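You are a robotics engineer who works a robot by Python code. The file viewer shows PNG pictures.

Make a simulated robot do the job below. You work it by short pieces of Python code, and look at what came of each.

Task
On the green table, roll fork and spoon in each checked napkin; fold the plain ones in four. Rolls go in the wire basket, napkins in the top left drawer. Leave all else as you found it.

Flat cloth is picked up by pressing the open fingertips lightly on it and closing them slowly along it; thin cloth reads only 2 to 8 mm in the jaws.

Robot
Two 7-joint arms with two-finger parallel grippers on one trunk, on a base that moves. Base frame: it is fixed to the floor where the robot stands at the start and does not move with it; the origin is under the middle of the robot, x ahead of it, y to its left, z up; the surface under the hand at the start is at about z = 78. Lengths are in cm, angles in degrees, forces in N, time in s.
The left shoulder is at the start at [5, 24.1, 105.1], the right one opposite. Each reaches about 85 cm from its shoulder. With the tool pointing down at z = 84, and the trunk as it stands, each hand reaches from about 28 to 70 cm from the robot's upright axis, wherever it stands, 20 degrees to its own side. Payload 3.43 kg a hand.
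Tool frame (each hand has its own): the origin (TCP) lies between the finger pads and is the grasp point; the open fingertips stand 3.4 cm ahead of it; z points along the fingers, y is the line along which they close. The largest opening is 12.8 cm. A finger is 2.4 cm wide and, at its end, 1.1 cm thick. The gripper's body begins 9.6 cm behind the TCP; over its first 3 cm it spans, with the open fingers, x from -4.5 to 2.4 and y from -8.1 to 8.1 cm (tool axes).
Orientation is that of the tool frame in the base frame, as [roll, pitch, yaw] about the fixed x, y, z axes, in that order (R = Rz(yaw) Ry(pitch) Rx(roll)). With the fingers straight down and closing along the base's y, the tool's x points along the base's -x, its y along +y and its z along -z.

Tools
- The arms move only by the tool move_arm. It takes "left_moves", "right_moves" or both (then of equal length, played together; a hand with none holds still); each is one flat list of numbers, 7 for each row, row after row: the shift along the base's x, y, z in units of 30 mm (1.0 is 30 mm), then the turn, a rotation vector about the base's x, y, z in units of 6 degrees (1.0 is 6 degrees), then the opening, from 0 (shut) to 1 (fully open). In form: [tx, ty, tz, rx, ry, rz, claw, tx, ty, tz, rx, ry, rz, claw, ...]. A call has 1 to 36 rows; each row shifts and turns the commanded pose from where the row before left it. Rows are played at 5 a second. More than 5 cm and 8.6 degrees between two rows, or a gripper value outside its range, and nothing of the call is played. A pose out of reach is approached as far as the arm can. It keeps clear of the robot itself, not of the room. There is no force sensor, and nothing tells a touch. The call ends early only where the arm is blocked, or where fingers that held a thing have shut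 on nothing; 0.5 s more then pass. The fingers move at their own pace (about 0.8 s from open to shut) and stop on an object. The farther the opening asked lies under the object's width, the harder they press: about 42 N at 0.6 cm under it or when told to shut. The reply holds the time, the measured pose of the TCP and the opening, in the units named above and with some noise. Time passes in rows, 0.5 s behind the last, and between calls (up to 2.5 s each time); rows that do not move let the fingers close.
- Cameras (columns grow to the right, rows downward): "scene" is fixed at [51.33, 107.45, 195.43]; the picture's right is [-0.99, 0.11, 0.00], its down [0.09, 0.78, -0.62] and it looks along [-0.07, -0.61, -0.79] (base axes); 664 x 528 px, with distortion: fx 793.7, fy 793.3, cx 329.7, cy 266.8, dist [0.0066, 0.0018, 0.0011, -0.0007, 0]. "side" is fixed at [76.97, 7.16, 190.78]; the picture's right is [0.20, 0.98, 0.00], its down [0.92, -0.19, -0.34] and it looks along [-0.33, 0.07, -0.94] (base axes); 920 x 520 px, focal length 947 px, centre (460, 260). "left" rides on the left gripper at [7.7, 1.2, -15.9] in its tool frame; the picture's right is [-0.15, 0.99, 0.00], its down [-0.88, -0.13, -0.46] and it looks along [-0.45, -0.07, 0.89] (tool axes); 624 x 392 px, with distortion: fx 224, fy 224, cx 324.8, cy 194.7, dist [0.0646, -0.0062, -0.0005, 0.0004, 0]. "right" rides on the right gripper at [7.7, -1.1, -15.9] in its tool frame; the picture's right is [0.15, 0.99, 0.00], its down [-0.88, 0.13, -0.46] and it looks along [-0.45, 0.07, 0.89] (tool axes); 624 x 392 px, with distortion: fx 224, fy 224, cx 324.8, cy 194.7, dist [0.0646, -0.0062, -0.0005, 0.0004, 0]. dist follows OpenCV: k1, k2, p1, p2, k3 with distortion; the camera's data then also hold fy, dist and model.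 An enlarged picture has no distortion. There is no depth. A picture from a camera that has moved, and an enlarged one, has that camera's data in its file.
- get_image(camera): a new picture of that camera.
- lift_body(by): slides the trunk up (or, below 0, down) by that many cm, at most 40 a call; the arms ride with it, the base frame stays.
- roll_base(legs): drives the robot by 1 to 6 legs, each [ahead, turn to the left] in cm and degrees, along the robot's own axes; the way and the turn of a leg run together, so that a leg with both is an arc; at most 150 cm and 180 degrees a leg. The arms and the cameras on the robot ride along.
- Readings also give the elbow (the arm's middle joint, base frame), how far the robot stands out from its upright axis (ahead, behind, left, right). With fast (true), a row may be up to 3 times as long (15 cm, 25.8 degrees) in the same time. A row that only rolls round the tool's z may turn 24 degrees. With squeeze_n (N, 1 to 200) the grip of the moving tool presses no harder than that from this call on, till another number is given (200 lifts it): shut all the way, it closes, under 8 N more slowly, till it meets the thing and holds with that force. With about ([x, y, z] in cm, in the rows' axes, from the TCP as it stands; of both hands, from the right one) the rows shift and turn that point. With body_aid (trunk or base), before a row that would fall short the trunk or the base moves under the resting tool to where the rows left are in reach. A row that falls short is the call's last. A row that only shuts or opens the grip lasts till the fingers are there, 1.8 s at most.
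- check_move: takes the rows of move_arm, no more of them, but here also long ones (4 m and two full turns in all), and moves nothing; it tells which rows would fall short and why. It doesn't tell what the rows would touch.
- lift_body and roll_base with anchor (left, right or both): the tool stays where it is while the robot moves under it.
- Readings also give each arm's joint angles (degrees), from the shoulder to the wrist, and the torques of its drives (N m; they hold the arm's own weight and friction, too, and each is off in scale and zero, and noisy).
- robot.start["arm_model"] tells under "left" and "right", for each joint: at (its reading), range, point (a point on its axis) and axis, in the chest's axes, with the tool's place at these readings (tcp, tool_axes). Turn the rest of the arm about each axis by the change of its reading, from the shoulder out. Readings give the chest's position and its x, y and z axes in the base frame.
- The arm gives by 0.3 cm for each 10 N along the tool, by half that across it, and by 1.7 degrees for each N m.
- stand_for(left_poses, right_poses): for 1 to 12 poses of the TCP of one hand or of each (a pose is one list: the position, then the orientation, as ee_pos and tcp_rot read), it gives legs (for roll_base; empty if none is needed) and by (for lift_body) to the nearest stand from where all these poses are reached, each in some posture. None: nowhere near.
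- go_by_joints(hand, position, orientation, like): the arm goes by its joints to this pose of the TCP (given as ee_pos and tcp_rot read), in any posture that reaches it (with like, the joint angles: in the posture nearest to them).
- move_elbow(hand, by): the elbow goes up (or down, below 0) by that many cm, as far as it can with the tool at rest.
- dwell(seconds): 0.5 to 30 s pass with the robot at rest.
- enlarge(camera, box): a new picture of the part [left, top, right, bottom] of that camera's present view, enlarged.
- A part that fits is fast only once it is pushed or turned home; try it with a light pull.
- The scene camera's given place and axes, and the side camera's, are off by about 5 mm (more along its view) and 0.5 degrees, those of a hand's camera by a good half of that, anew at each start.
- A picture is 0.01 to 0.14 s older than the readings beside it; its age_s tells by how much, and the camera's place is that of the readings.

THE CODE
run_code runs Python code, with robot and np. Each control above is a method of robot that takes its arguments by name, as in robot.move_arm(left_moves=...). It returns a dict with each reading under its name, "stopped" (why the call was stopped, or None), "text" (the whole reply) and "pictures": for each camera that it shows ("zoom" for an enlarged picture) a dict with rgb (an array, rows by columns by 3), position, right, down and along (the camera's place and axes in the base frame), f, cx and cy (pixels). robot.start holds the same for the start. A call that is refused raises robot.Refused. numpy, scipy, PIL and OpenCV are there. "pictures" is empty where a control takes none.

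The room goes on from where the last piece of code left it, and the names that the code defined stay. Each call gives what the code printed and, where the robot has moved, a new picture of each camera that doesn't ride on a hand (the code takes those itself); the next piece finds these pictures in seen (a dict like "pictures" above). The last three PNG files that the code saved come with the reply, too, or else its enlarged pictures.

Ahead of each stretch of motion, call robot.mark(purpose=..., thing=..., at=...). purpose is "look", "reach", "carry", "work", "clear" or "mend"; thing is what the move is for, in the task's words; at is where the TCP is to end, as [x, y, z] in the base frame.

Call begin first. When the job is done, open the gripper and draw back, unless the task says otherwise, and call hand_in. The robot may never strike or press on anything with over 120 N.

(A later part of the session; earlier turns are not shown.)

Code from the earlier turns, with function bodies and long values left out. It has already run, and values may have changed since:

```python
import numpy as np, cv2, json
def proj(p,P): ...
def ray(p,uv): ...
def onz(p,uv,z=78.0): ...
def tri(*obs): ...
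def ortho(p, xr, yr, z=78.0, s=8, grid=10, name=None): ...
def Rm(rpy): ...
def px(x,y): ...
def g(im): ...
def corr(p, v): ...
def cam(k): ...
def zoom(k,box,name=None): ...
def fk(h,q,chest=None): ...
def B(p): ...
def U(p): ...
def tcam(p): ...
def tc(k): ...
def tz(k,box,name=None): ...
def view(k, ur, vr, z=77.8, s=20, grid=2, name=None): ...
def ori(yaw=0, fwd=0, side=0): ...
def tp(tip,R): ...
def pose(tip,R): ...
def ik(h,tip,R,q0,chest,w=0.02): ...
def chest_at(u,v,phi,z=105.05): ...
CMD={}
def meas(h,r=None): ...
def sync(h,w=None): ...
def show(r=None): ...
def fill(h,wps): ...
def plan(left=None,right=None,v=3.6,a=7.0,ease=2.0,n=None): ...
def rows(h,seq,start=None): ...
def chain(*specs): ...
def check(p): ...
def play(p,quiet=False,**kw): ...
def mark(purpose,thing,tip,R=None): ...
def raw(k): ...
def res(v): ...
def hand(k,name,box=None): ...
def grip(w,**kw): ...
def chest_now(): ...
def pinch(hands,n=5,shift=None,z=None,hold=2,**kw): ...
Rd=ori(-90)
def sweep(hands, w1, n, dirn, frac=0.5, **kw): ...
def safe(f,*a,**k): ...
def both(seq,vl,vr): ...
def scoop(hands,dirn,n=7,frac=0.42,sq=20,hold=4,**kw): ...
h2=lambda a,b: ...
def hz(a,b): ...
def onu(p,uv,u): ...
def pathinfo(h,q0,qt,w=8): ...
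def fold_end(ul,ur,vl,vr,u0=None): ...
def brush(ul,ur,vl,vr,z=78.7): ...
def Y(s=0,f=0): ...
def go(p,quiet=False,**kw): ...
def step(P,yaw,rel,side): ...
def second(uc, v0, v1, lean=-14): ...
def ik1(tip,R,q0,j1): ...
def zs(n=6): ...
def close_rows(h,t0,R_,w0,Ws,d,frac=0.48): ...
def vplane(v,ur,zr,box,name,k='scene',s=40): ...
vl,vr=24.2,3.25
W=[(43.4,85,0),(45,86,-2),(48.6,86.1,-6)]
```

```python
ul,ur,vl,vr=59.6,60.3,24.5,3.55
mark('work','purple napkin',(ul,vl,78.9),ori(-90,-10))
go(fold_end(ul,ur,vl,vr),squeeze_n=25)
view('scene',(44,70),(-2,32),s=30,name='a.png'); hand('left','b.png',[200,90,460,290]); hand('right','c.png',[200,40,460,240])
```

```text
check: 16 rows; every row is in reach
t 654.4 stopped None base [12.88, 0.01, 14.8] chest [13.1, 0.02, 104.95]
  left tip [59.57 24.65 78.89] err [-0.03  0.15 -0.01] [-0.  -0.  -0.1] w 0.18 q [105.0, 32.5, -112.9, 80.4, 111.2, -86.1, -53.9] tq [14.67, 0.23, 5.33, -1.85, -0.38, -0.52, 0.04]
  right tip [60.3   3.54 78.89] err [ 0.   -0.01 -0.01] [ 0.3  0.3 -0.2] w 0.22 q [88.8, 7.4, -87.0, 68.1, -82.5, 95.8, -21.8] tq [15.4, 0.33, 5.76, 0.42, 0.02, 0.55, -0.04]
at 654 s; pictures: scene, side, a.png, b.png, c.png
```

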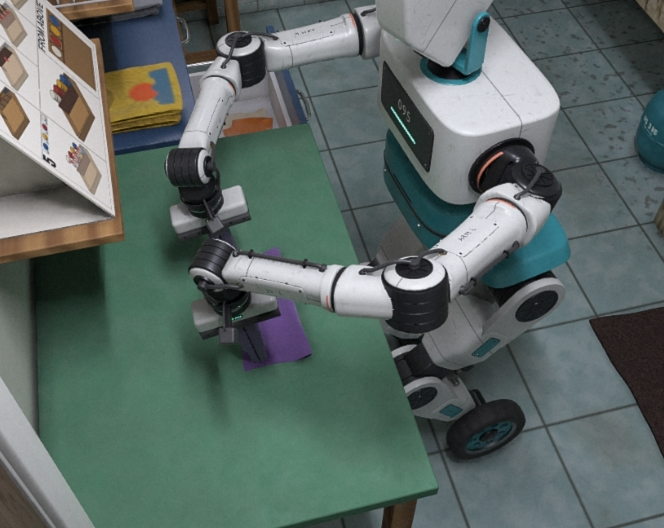

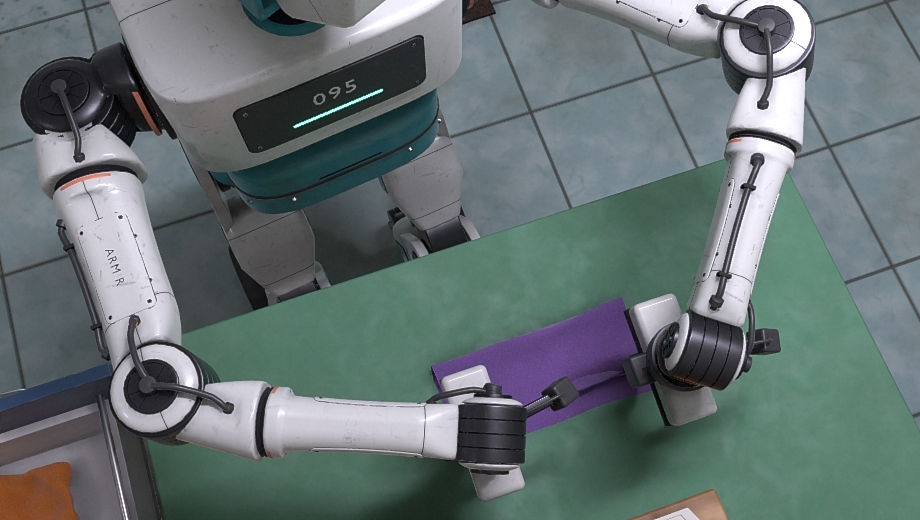

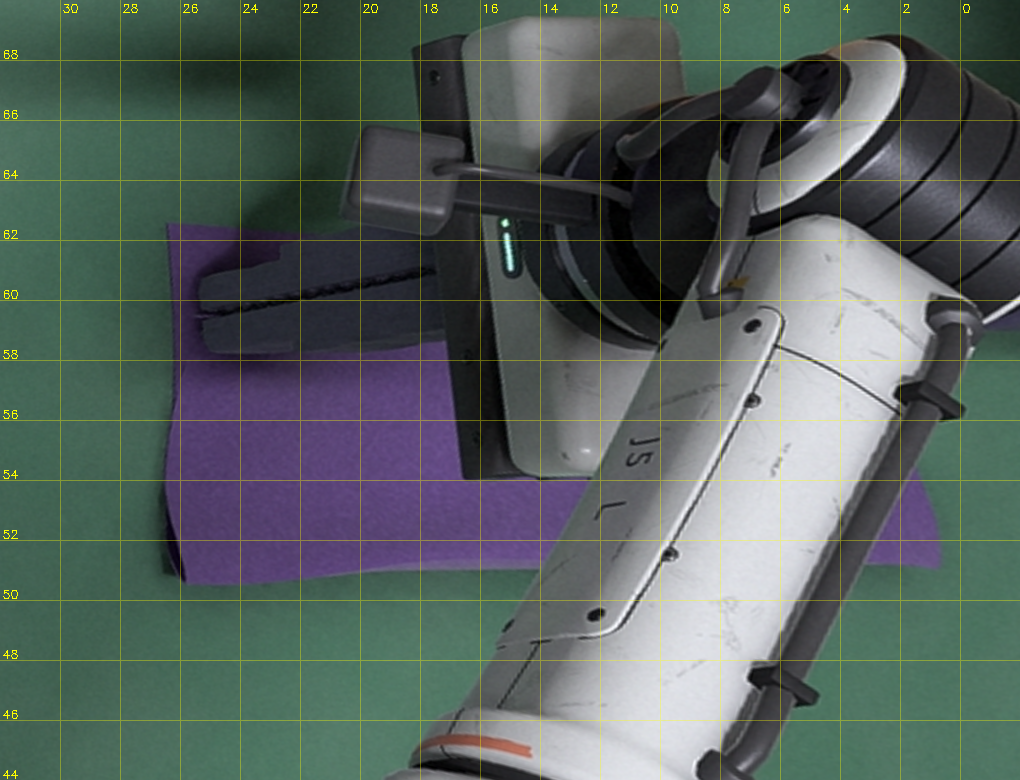

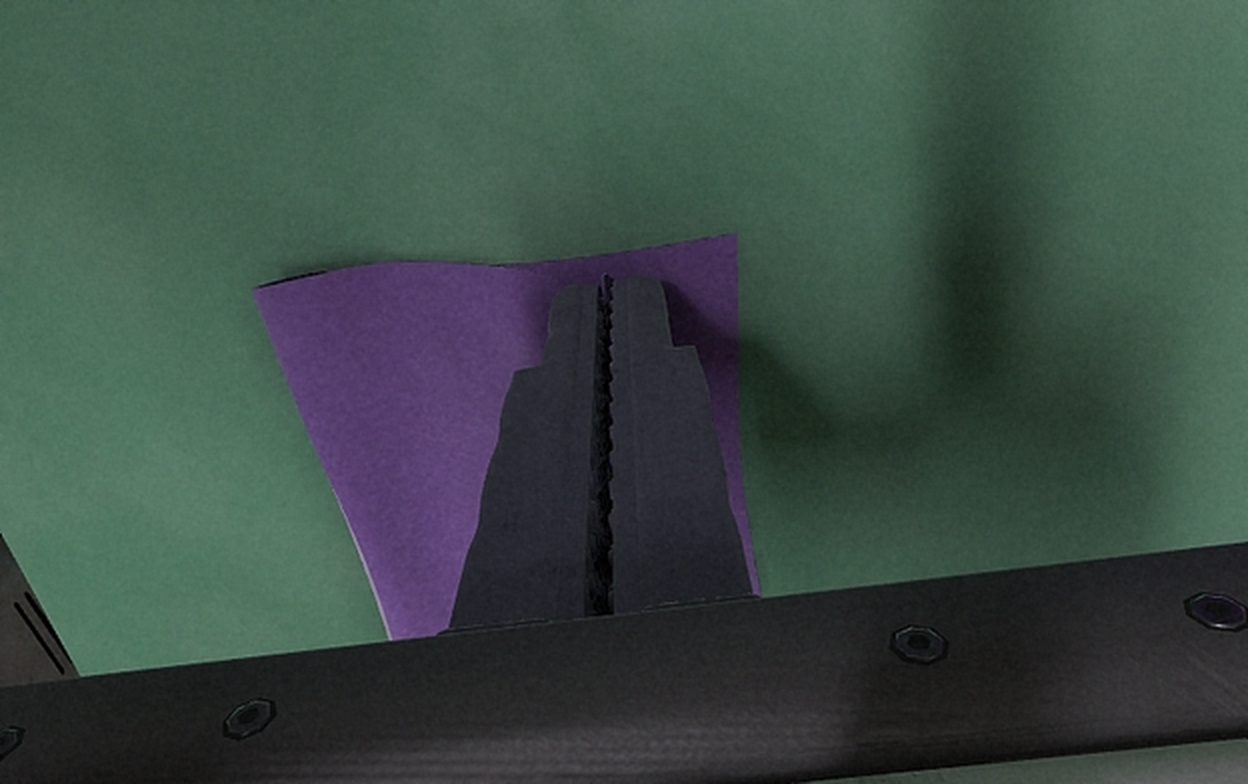

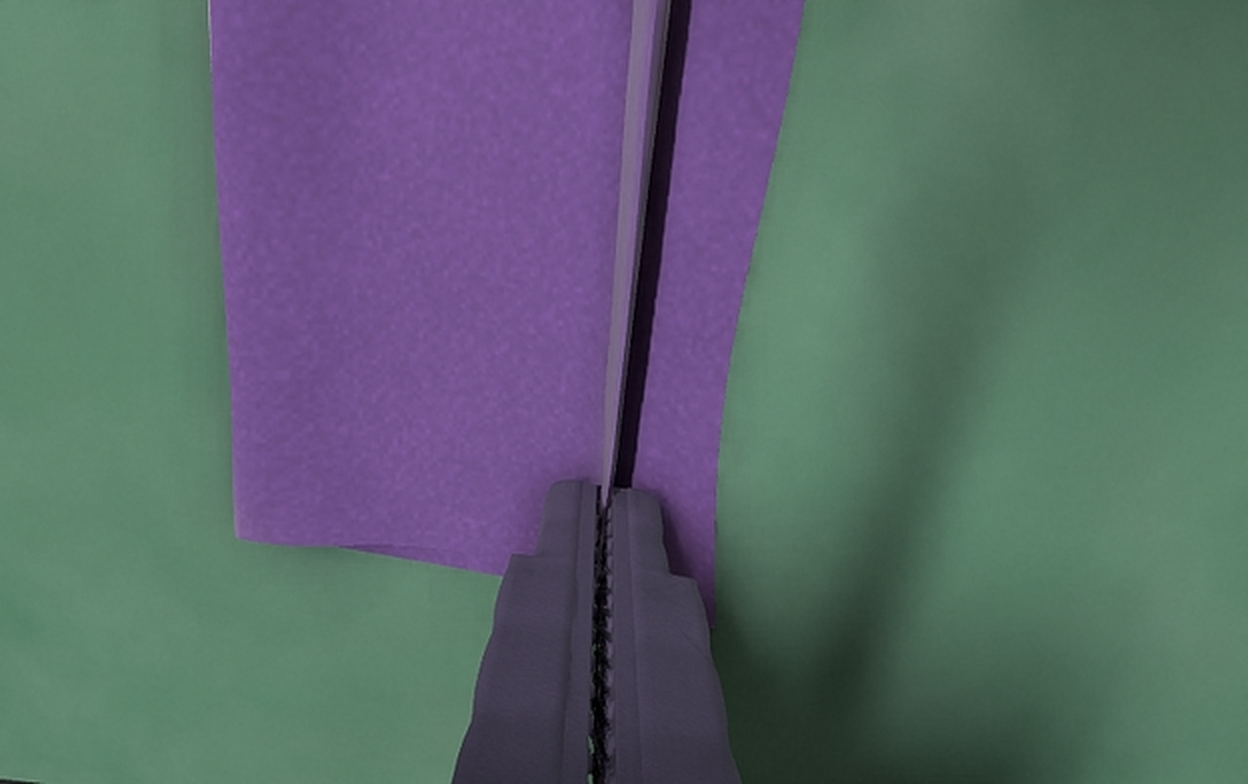

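```python
mark('work','purple napkin',(ul+5.6,vl,80.7),Rd)
go(brush(ul,ur,vl,vr))
view('scene',(44,70),(-2,32),s=30,name='a.png'); view('left',(46,68),(14,32),s=36,name='b.png'); view('right',(46,68),(-3,22),s=36,name='c.png')
```

```text
check: 11 rows; every row is in reach
t 657.1 stopped None base [12.88, 0.01, 14.8] chest [13.11, 0.03, 105.01]
  left tip [65.14 24.7  80.67] err [-0.06  0.2  -0.03] [-0.2  0.  -0. ] w 2.38 q [106.0, 31.5, -111.3, 77.3, 106.5, -80.8, -54.9] tq [14.96, -0.29, 6.47, -1.41, -0.06, -0.09, 0.01]
  right tip [65.81  3.56 80.72] err [-0.09  0.01  0.02] [-0.1  0.4  0.1] w 2.41 q [92.2, 6.1, -88.3, 64.8, -88.5, 92.9, -24.6] tq [16.03, -0.43, 6.08, 0.29, 0.03, -0.01, 0.03]
at 657 s; pictures: scene, side, a.png, b.png, c.png
```

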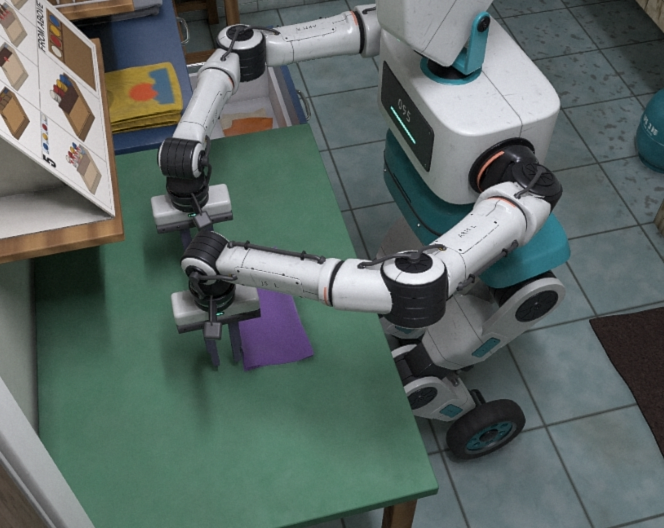

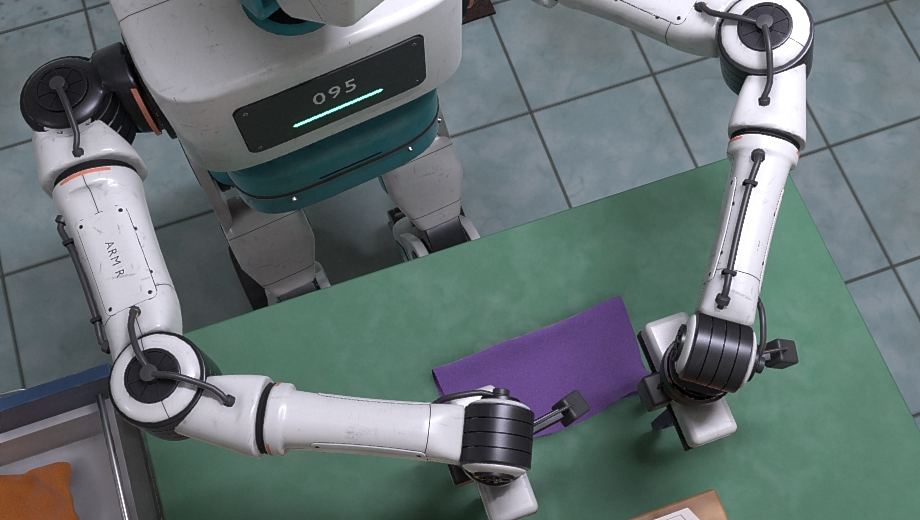

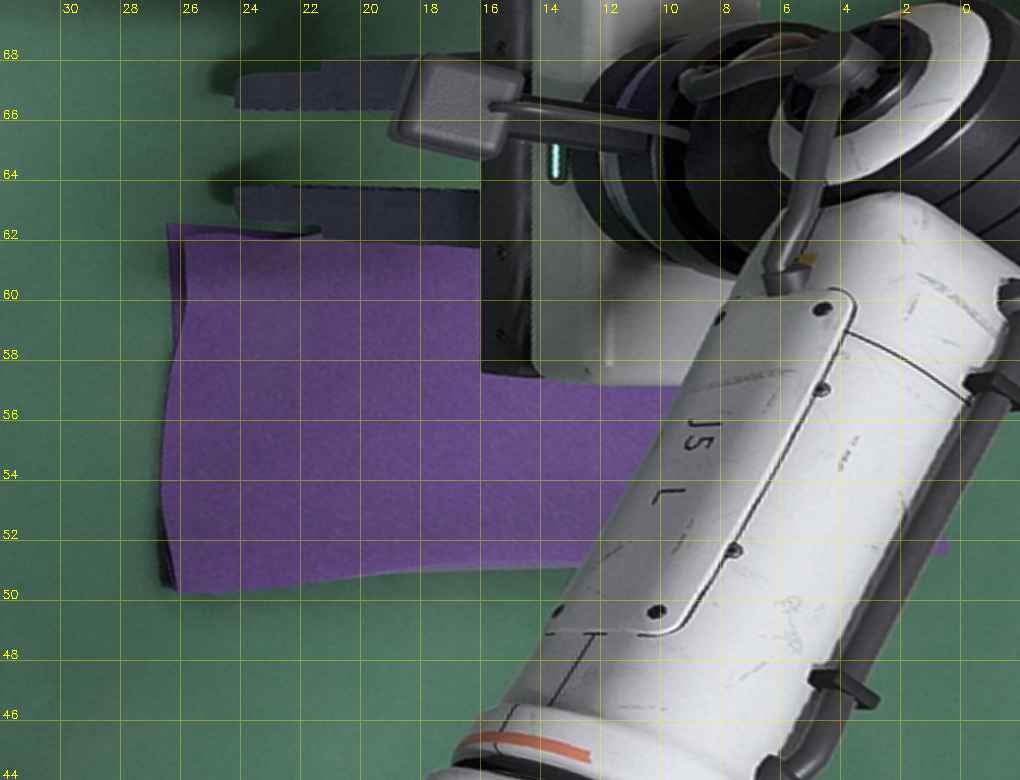

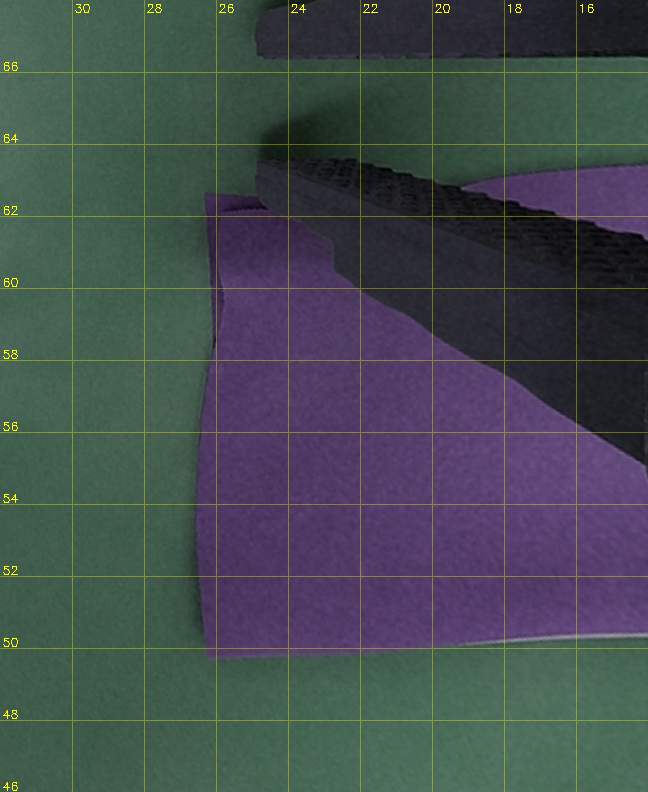

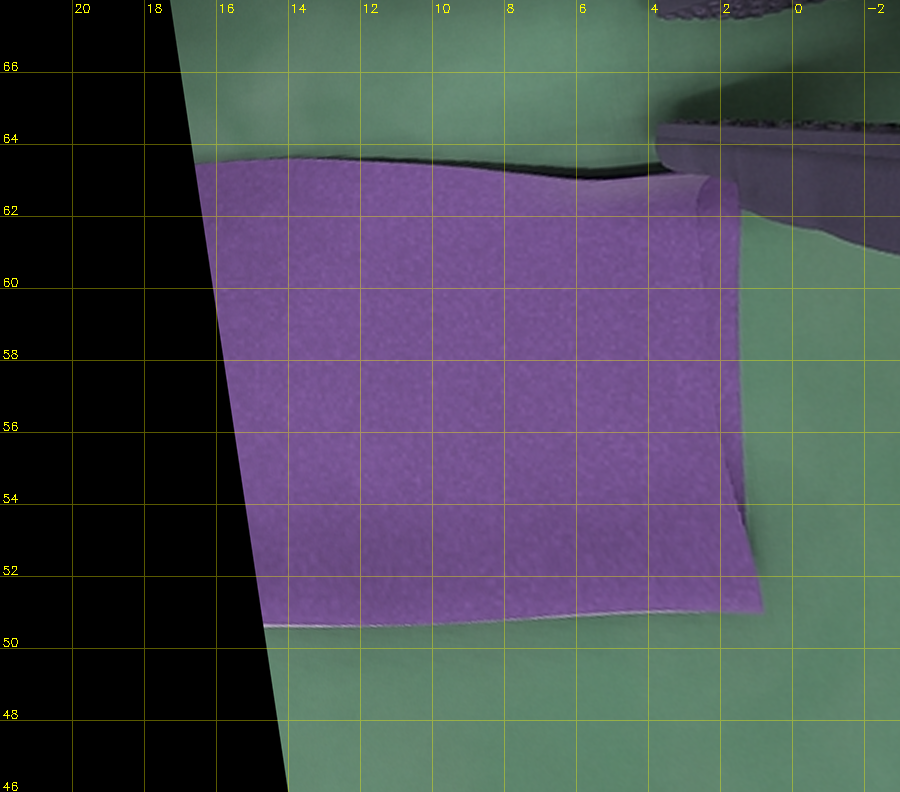

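```python
Rs=Y(-0.9,0)
mark('reach','purple napkin',(56.0,24.75,77.88),Rs)
go(chain(dict(left=[((63.5,24.6,82),ori(-105),4.4),((58.5,24.7,82),ori(-155),4.4),((56.1,24.75,80.2),Rs,4.4)],
              right=[((64.5,1.5,82.5),ori(-103),4.4),((59.5,-10,84),ori(-150),5.0),((56.5,-17,84),Y(0,0),5.0)],v=2.8,a=8)))
view('scene',(44,70),(-2,32),s=30,name='a.png'); view('left',(46,68),(14,32),s=36,name='b.png'); view('side',(44,70),(-2,32),s=30,name='c.png')
```

```text
check: 14 rows; every row is in reach
t 660.4 stopped None base [12.88, 0.02, 14.8] chest [13.1, 0.03, 105.0]
  left tip [56.1  24.99 80.18] err [-0.    0.24 -0.02] [-0.1  0.2 -0.1] w 4.39 q [106.0, 46.0, -107.0, 102.7, 100.6, -81.9, -132.6] tq [12.75, -1.89, 6.69, -1.01, 0.01, -0.04, 0.0]
  right tip [ 56.42 -17.03  83.99] err [-0.08 -0.03 -0.01] [ 0.1  0.1 -0.1] w 5.04 q [96.9, 49.1, -87.1, 112.8, -82.5, 95.7, 71.0] tq [12.03, -0.14, 6.7, -0.08, -0.07, -0.09, 0.0]
at 660 s; pictures: scene, side, a.png, b.png, c.png
```

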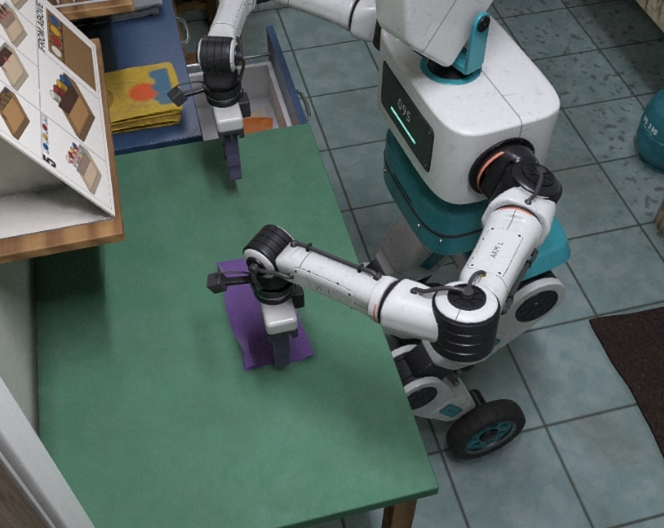

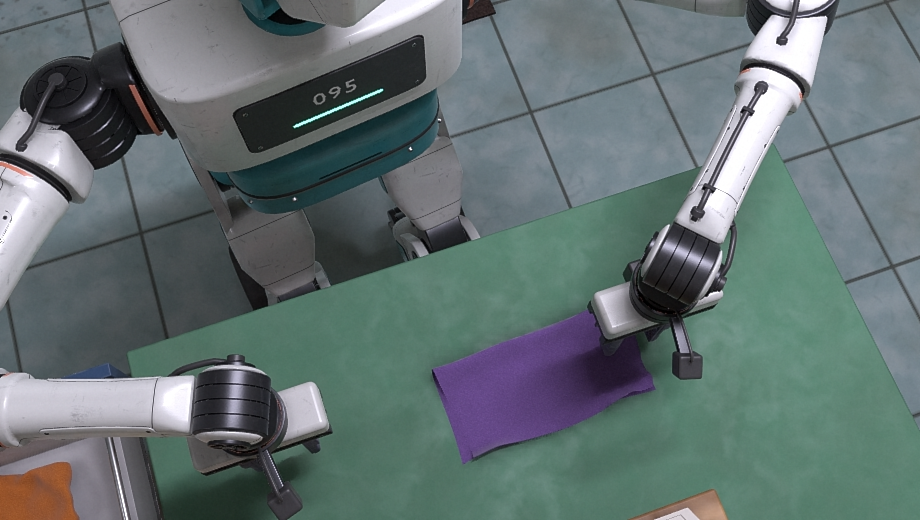

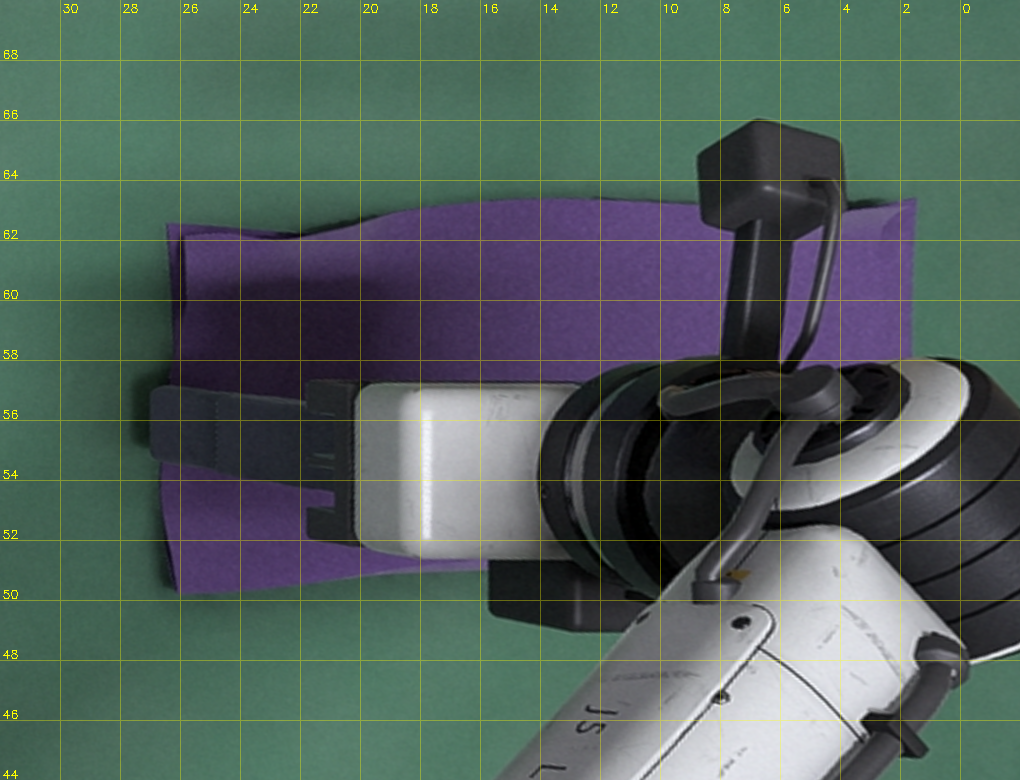

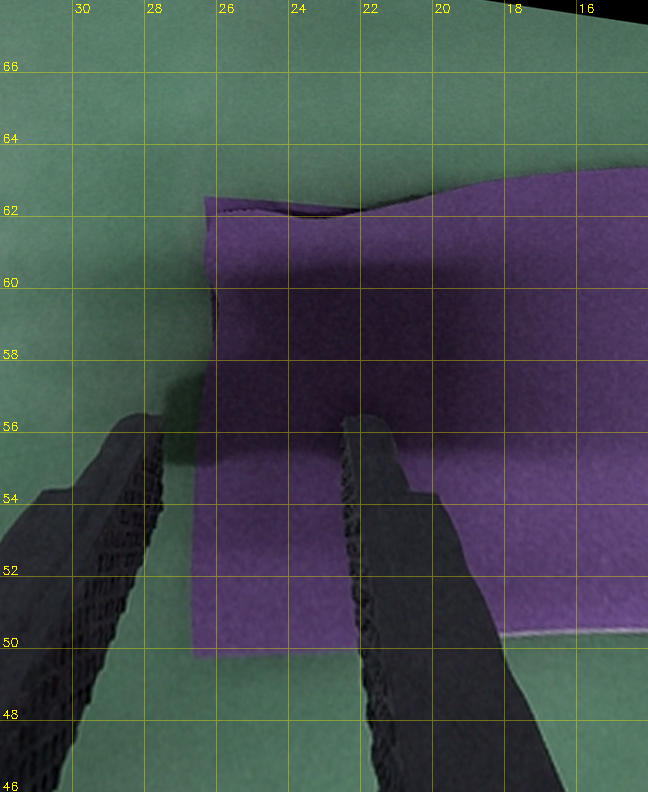

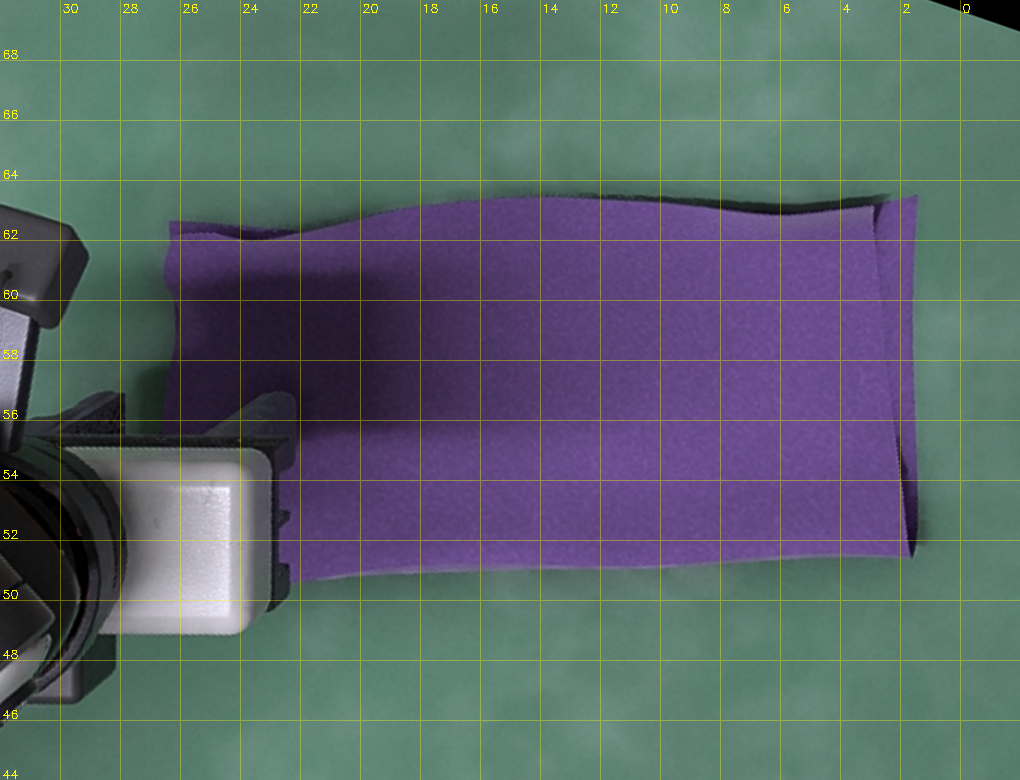

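```python
t0=np.array([56.0,24.6,77.88])
go(chain(dict(left=[(t0,Rs,4.4)],v=1.2)))
view('left',(50,64),(18,32),s=50,name='a.png')
mark('work','purple napkin',(56.0,22.6,77.88),Rs)
play(close_rows('left',t0,Rs,4.4,[4.0,3.6,3.2,2.8,2.3,1.8,1.3,0,0,0,0],(0,-1,0),frac=0.45),squeeze_n=25)
hand('left','b.png',[240,90,440,250]); view('scene',(46,68),(10,32),s=40,name='c.png')
```

```text
check: 4 rows; every row is in reach
t 661.5 stopped None base [12.87, 0.01, 14.8] chest [13.07, 0.01, 105.02]
  left tip [56.01 24.83 78.08] err [0.01 0.23 0.2 ] [-0.1  0.2 -0.1] w 4.39 q [104.7, 45.6, -109.1, 103.0, 99.0, -78.9, -132.0] tq [10.37, -0.77, 6.01, -1.15, -0.16, 0.27, -0.05]
  right tip [ 56.41 -17.03  84.02] err [-0.09 -0.03  0.02] [ 0.2 -0.1  0. ] w 5.04 q [96.9, 49.3, -87.0, 113.0, -82.7, 95.6, 71.0] tq [11.22, -0.55, 6.48, -0.39, -0.06, -0.04, -0.01]
t 664.3 stopped None base [12.88, 0.01, 14.8] chest [13.07, 0.02, 105.01]
  left tip [56.03 22.94 78.14] err [0.03 0.32 0.26] [ 0.2 -0.  -0.4] w 0.22 q [104.3, 42.9, -108.3, 103.3, 98.8, -79.0, -129.2] tq [10.74, -1.92, 6.22, -0.19, 0.3, 0.71, 0.04]
  right tip [ 56.4  -17.03  84.02] err [-0.1  -0.03  0.02] [ 0.2 -0.1  0. ] w 5.04 q [96.9, 49.3, -87.0, 113.0, -82.6, 95.6, 71.0] tq [11.83, -0.56, 6.56, -0.38, -0.03, 0.0, -0.03]
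at 664 s; pictures: scene, side, a.png, b.png, c.png
```

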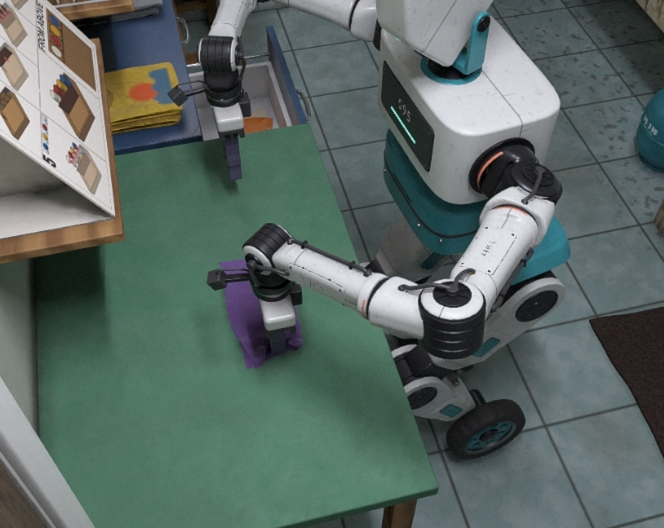

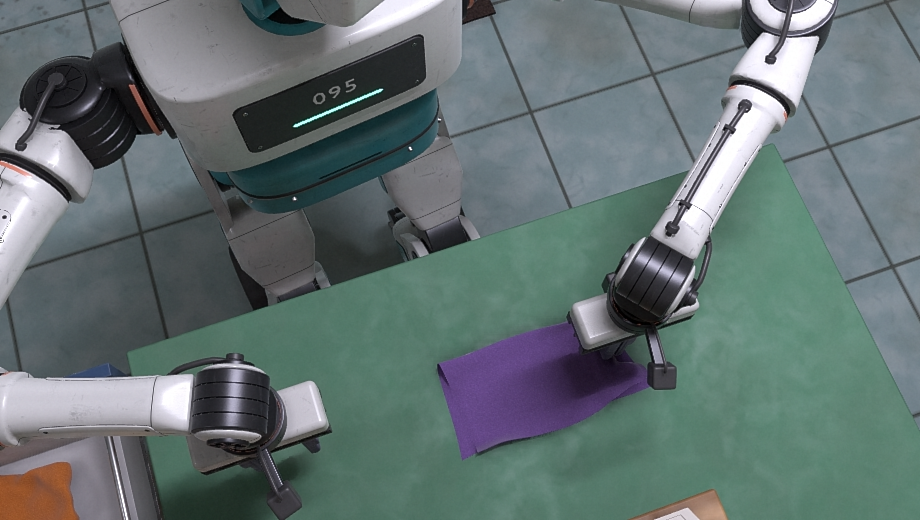

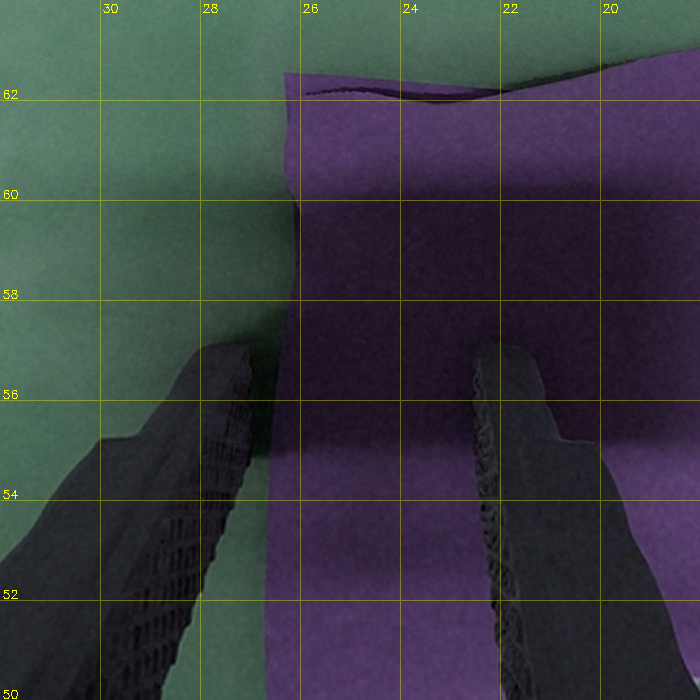

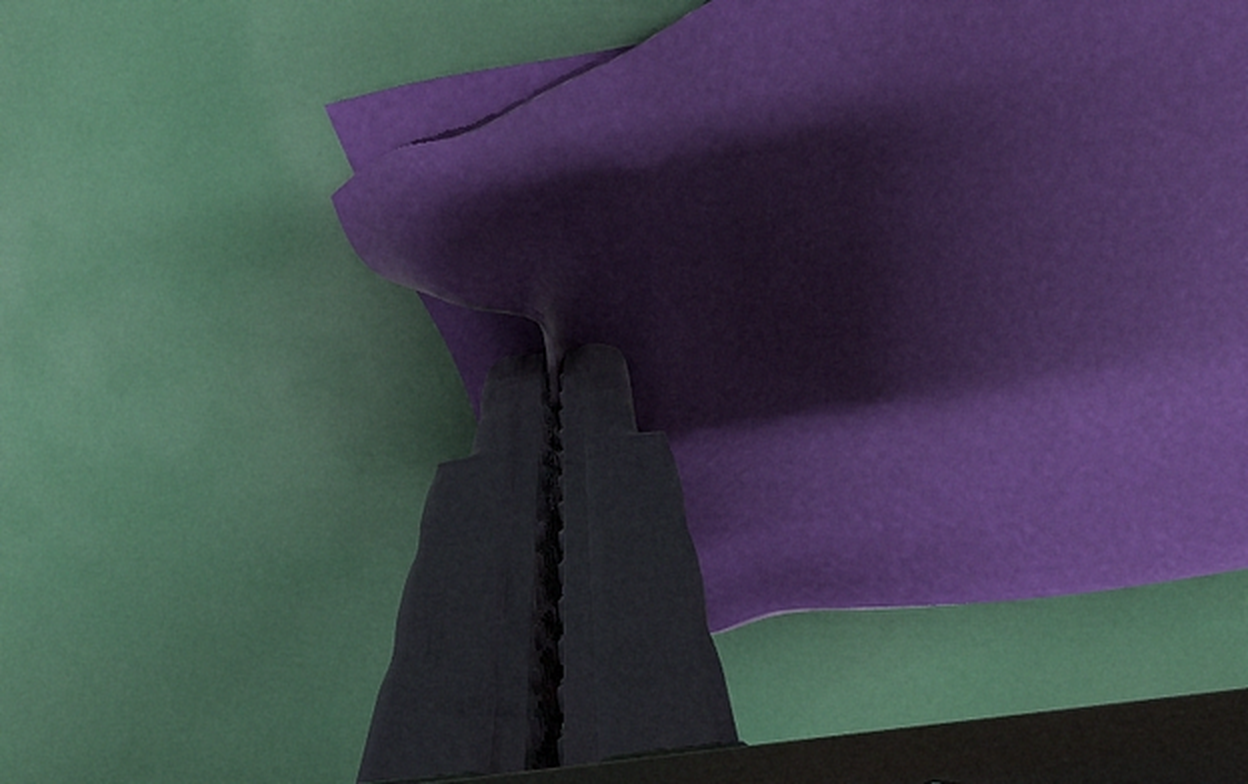

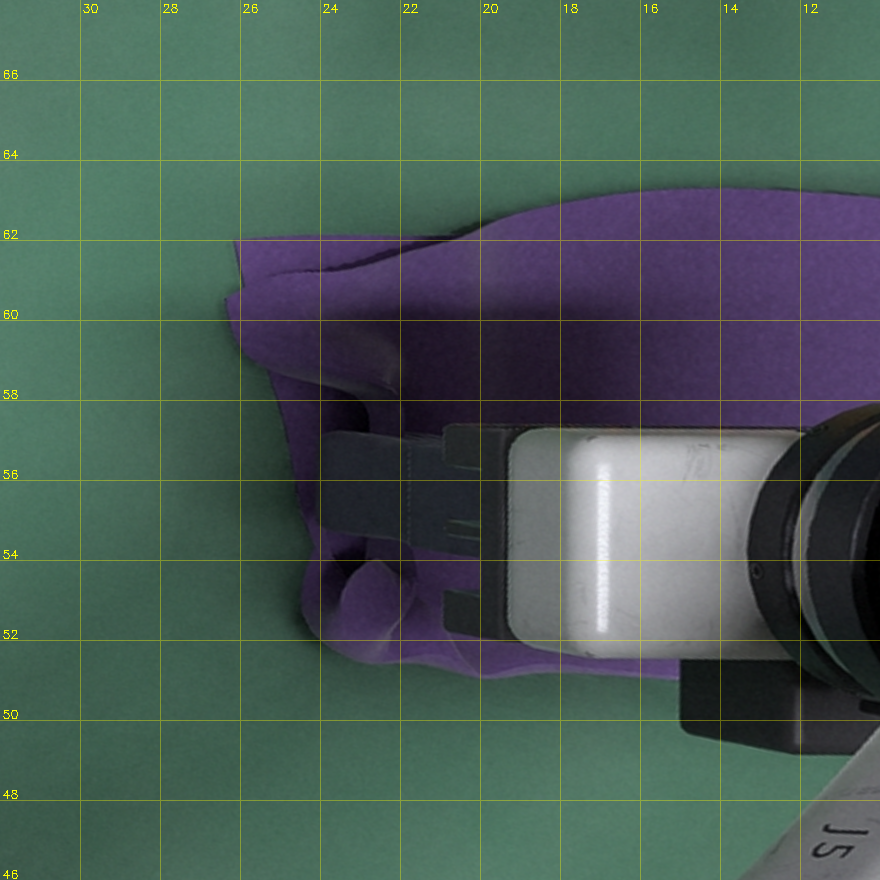

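```python
v0=CMD['left'][0][1]; print(v0)
mark('work','purple napkin',(56.0,v0-0.4,80.4),Rs)
go(chain(dict(left=[((56.0,v0-0.05,79.0),Rs,0),((56.0,v0-0.4,80.4),Rs,0)],v=0.8)),squeeze_n=25)
hand('left','b.png',[240,90,440,250]); view('scene',(46,68),(10,32),s=40,name='c.png'); tz('scene',[230,320,320,390],'a.png')
```

```text
22.62
check: 6 rows; every row is in reach
t 665.8 stopped None base [12.88, 0.02, 14.8] chest [13.09, 0.02, 105.01]
  left tip [55.99 22.38 80.46] err [-0.01  0.16  0.06] [-0.1  0.1 -0.4] w 0.22 q [106.1, 42.7, -106.3, 103.3, 101.0, -81.5, -129.0] tq [12.66, -1.31, 6.98, -1.27, -0.02, -0.05, 0.01]
  right tip [ 56.43 -17.03  84.01] err [-0.07 -0.03  0.01] [ 0.2 -0.1  0. ] w 5.04 q [96.9, 49.3, -87.0, 113.0, -82.6, 95.6, 71.0] tq [11.71, -0.73, 6.53, -0.34, -0.03, 0.0, -0.02]
at 666 s; pictures: scene, side, b.png, c.png, a.png
```

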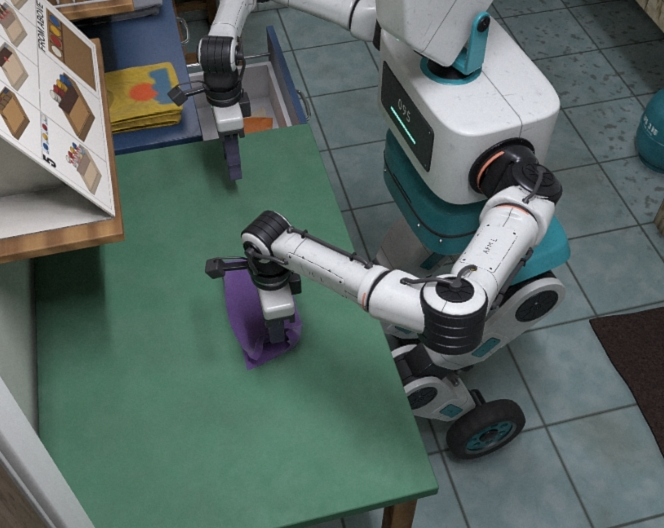

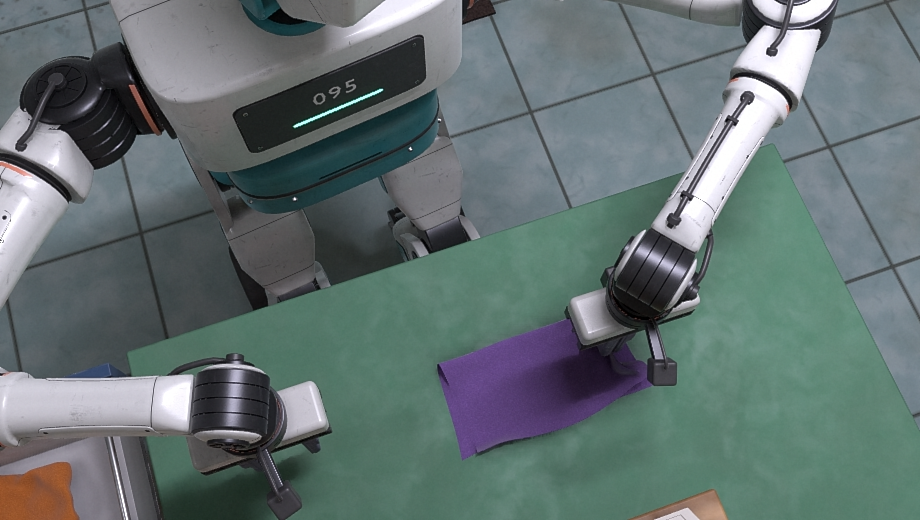

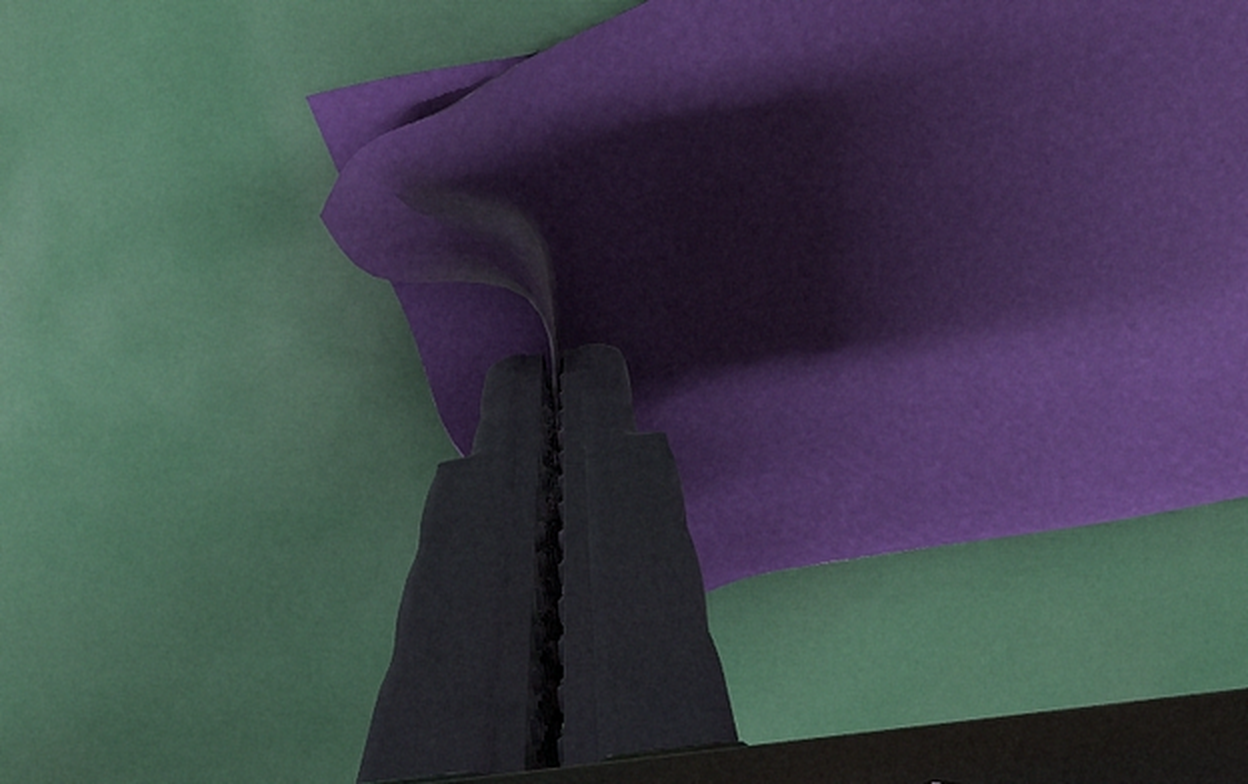

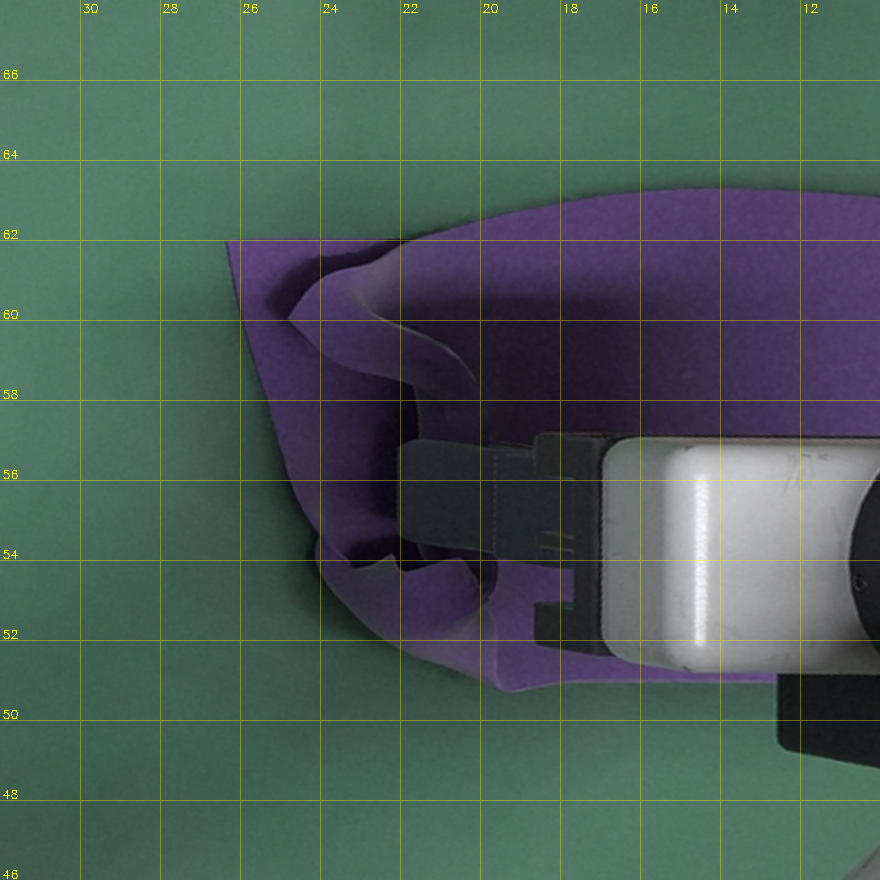

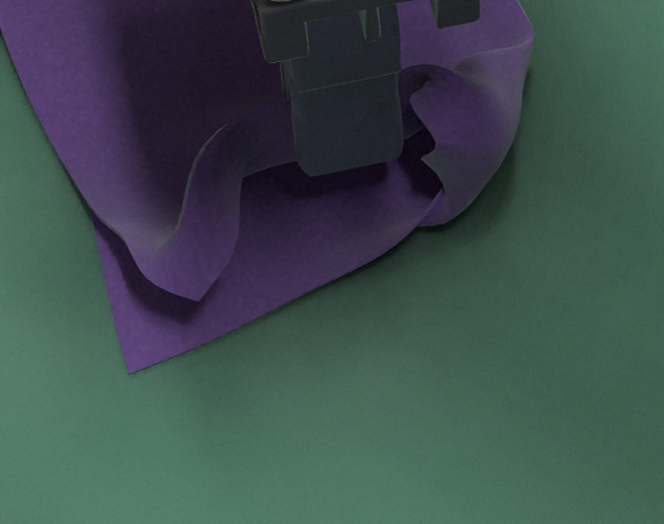

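```python
mark('mend','purple napkin',(55.6,28.6,80.6),Y(0,0))
go(chain(dict(left=[((55.9,22.7,78.9),Y(2,0),0)],v=1.0),
         dict(left=[((55.9,22.9,78.85),Y(3,0),2.4)],n=1),
         dict(left=[((55.8,23.9,78.75),Y(3,0),2.4)],n=4),
         dict(left=[((55.4,28.6,78.65),Y(2,0),2.4)],n=6),
         dict(left=[((55.5,28.6,80.8),Y(0,0),2.4)],n=2)))
view('left',(46,68),(14,34),s=36,name='b.png'); view('scene',(46,68),(10,32),s=40,name='c.png'); view('side',(44,70),(-2,32),s=30,name='a.png')
```

```text
check: 17 rows; every row is in reach
t 669.6 stopped None base [12.88, 0.01, 14.8] chest [13.1, 0.02, 105.01]
  left tip [55.46 28.81 80.84] err [-0.04  0.21  0.04] [ 0.2 -0.1 -0.4] w 2.41 q [108.6, 50.9, -109.1, 103.6, 100.1, -83.1, -136.9] tq [11.9, -2.22, 6.76, -1.22, -0.09, -0.02, 0.05]
  right tip [ 56.42 -17.05  84.  ] err [-0.08 -0.05  0.  ] [ 0.2 -0.1  0. ] w 5.04 q [96.9, 49.3, -87.0, 113.0, -82.6, 95.6, 71.0] tq [11.69, -0.87, 6.49, -0.29, -0.04, -0.01, -0.02]
at 670 s; pictures: scene, side, b.png, c.png, a.png
```

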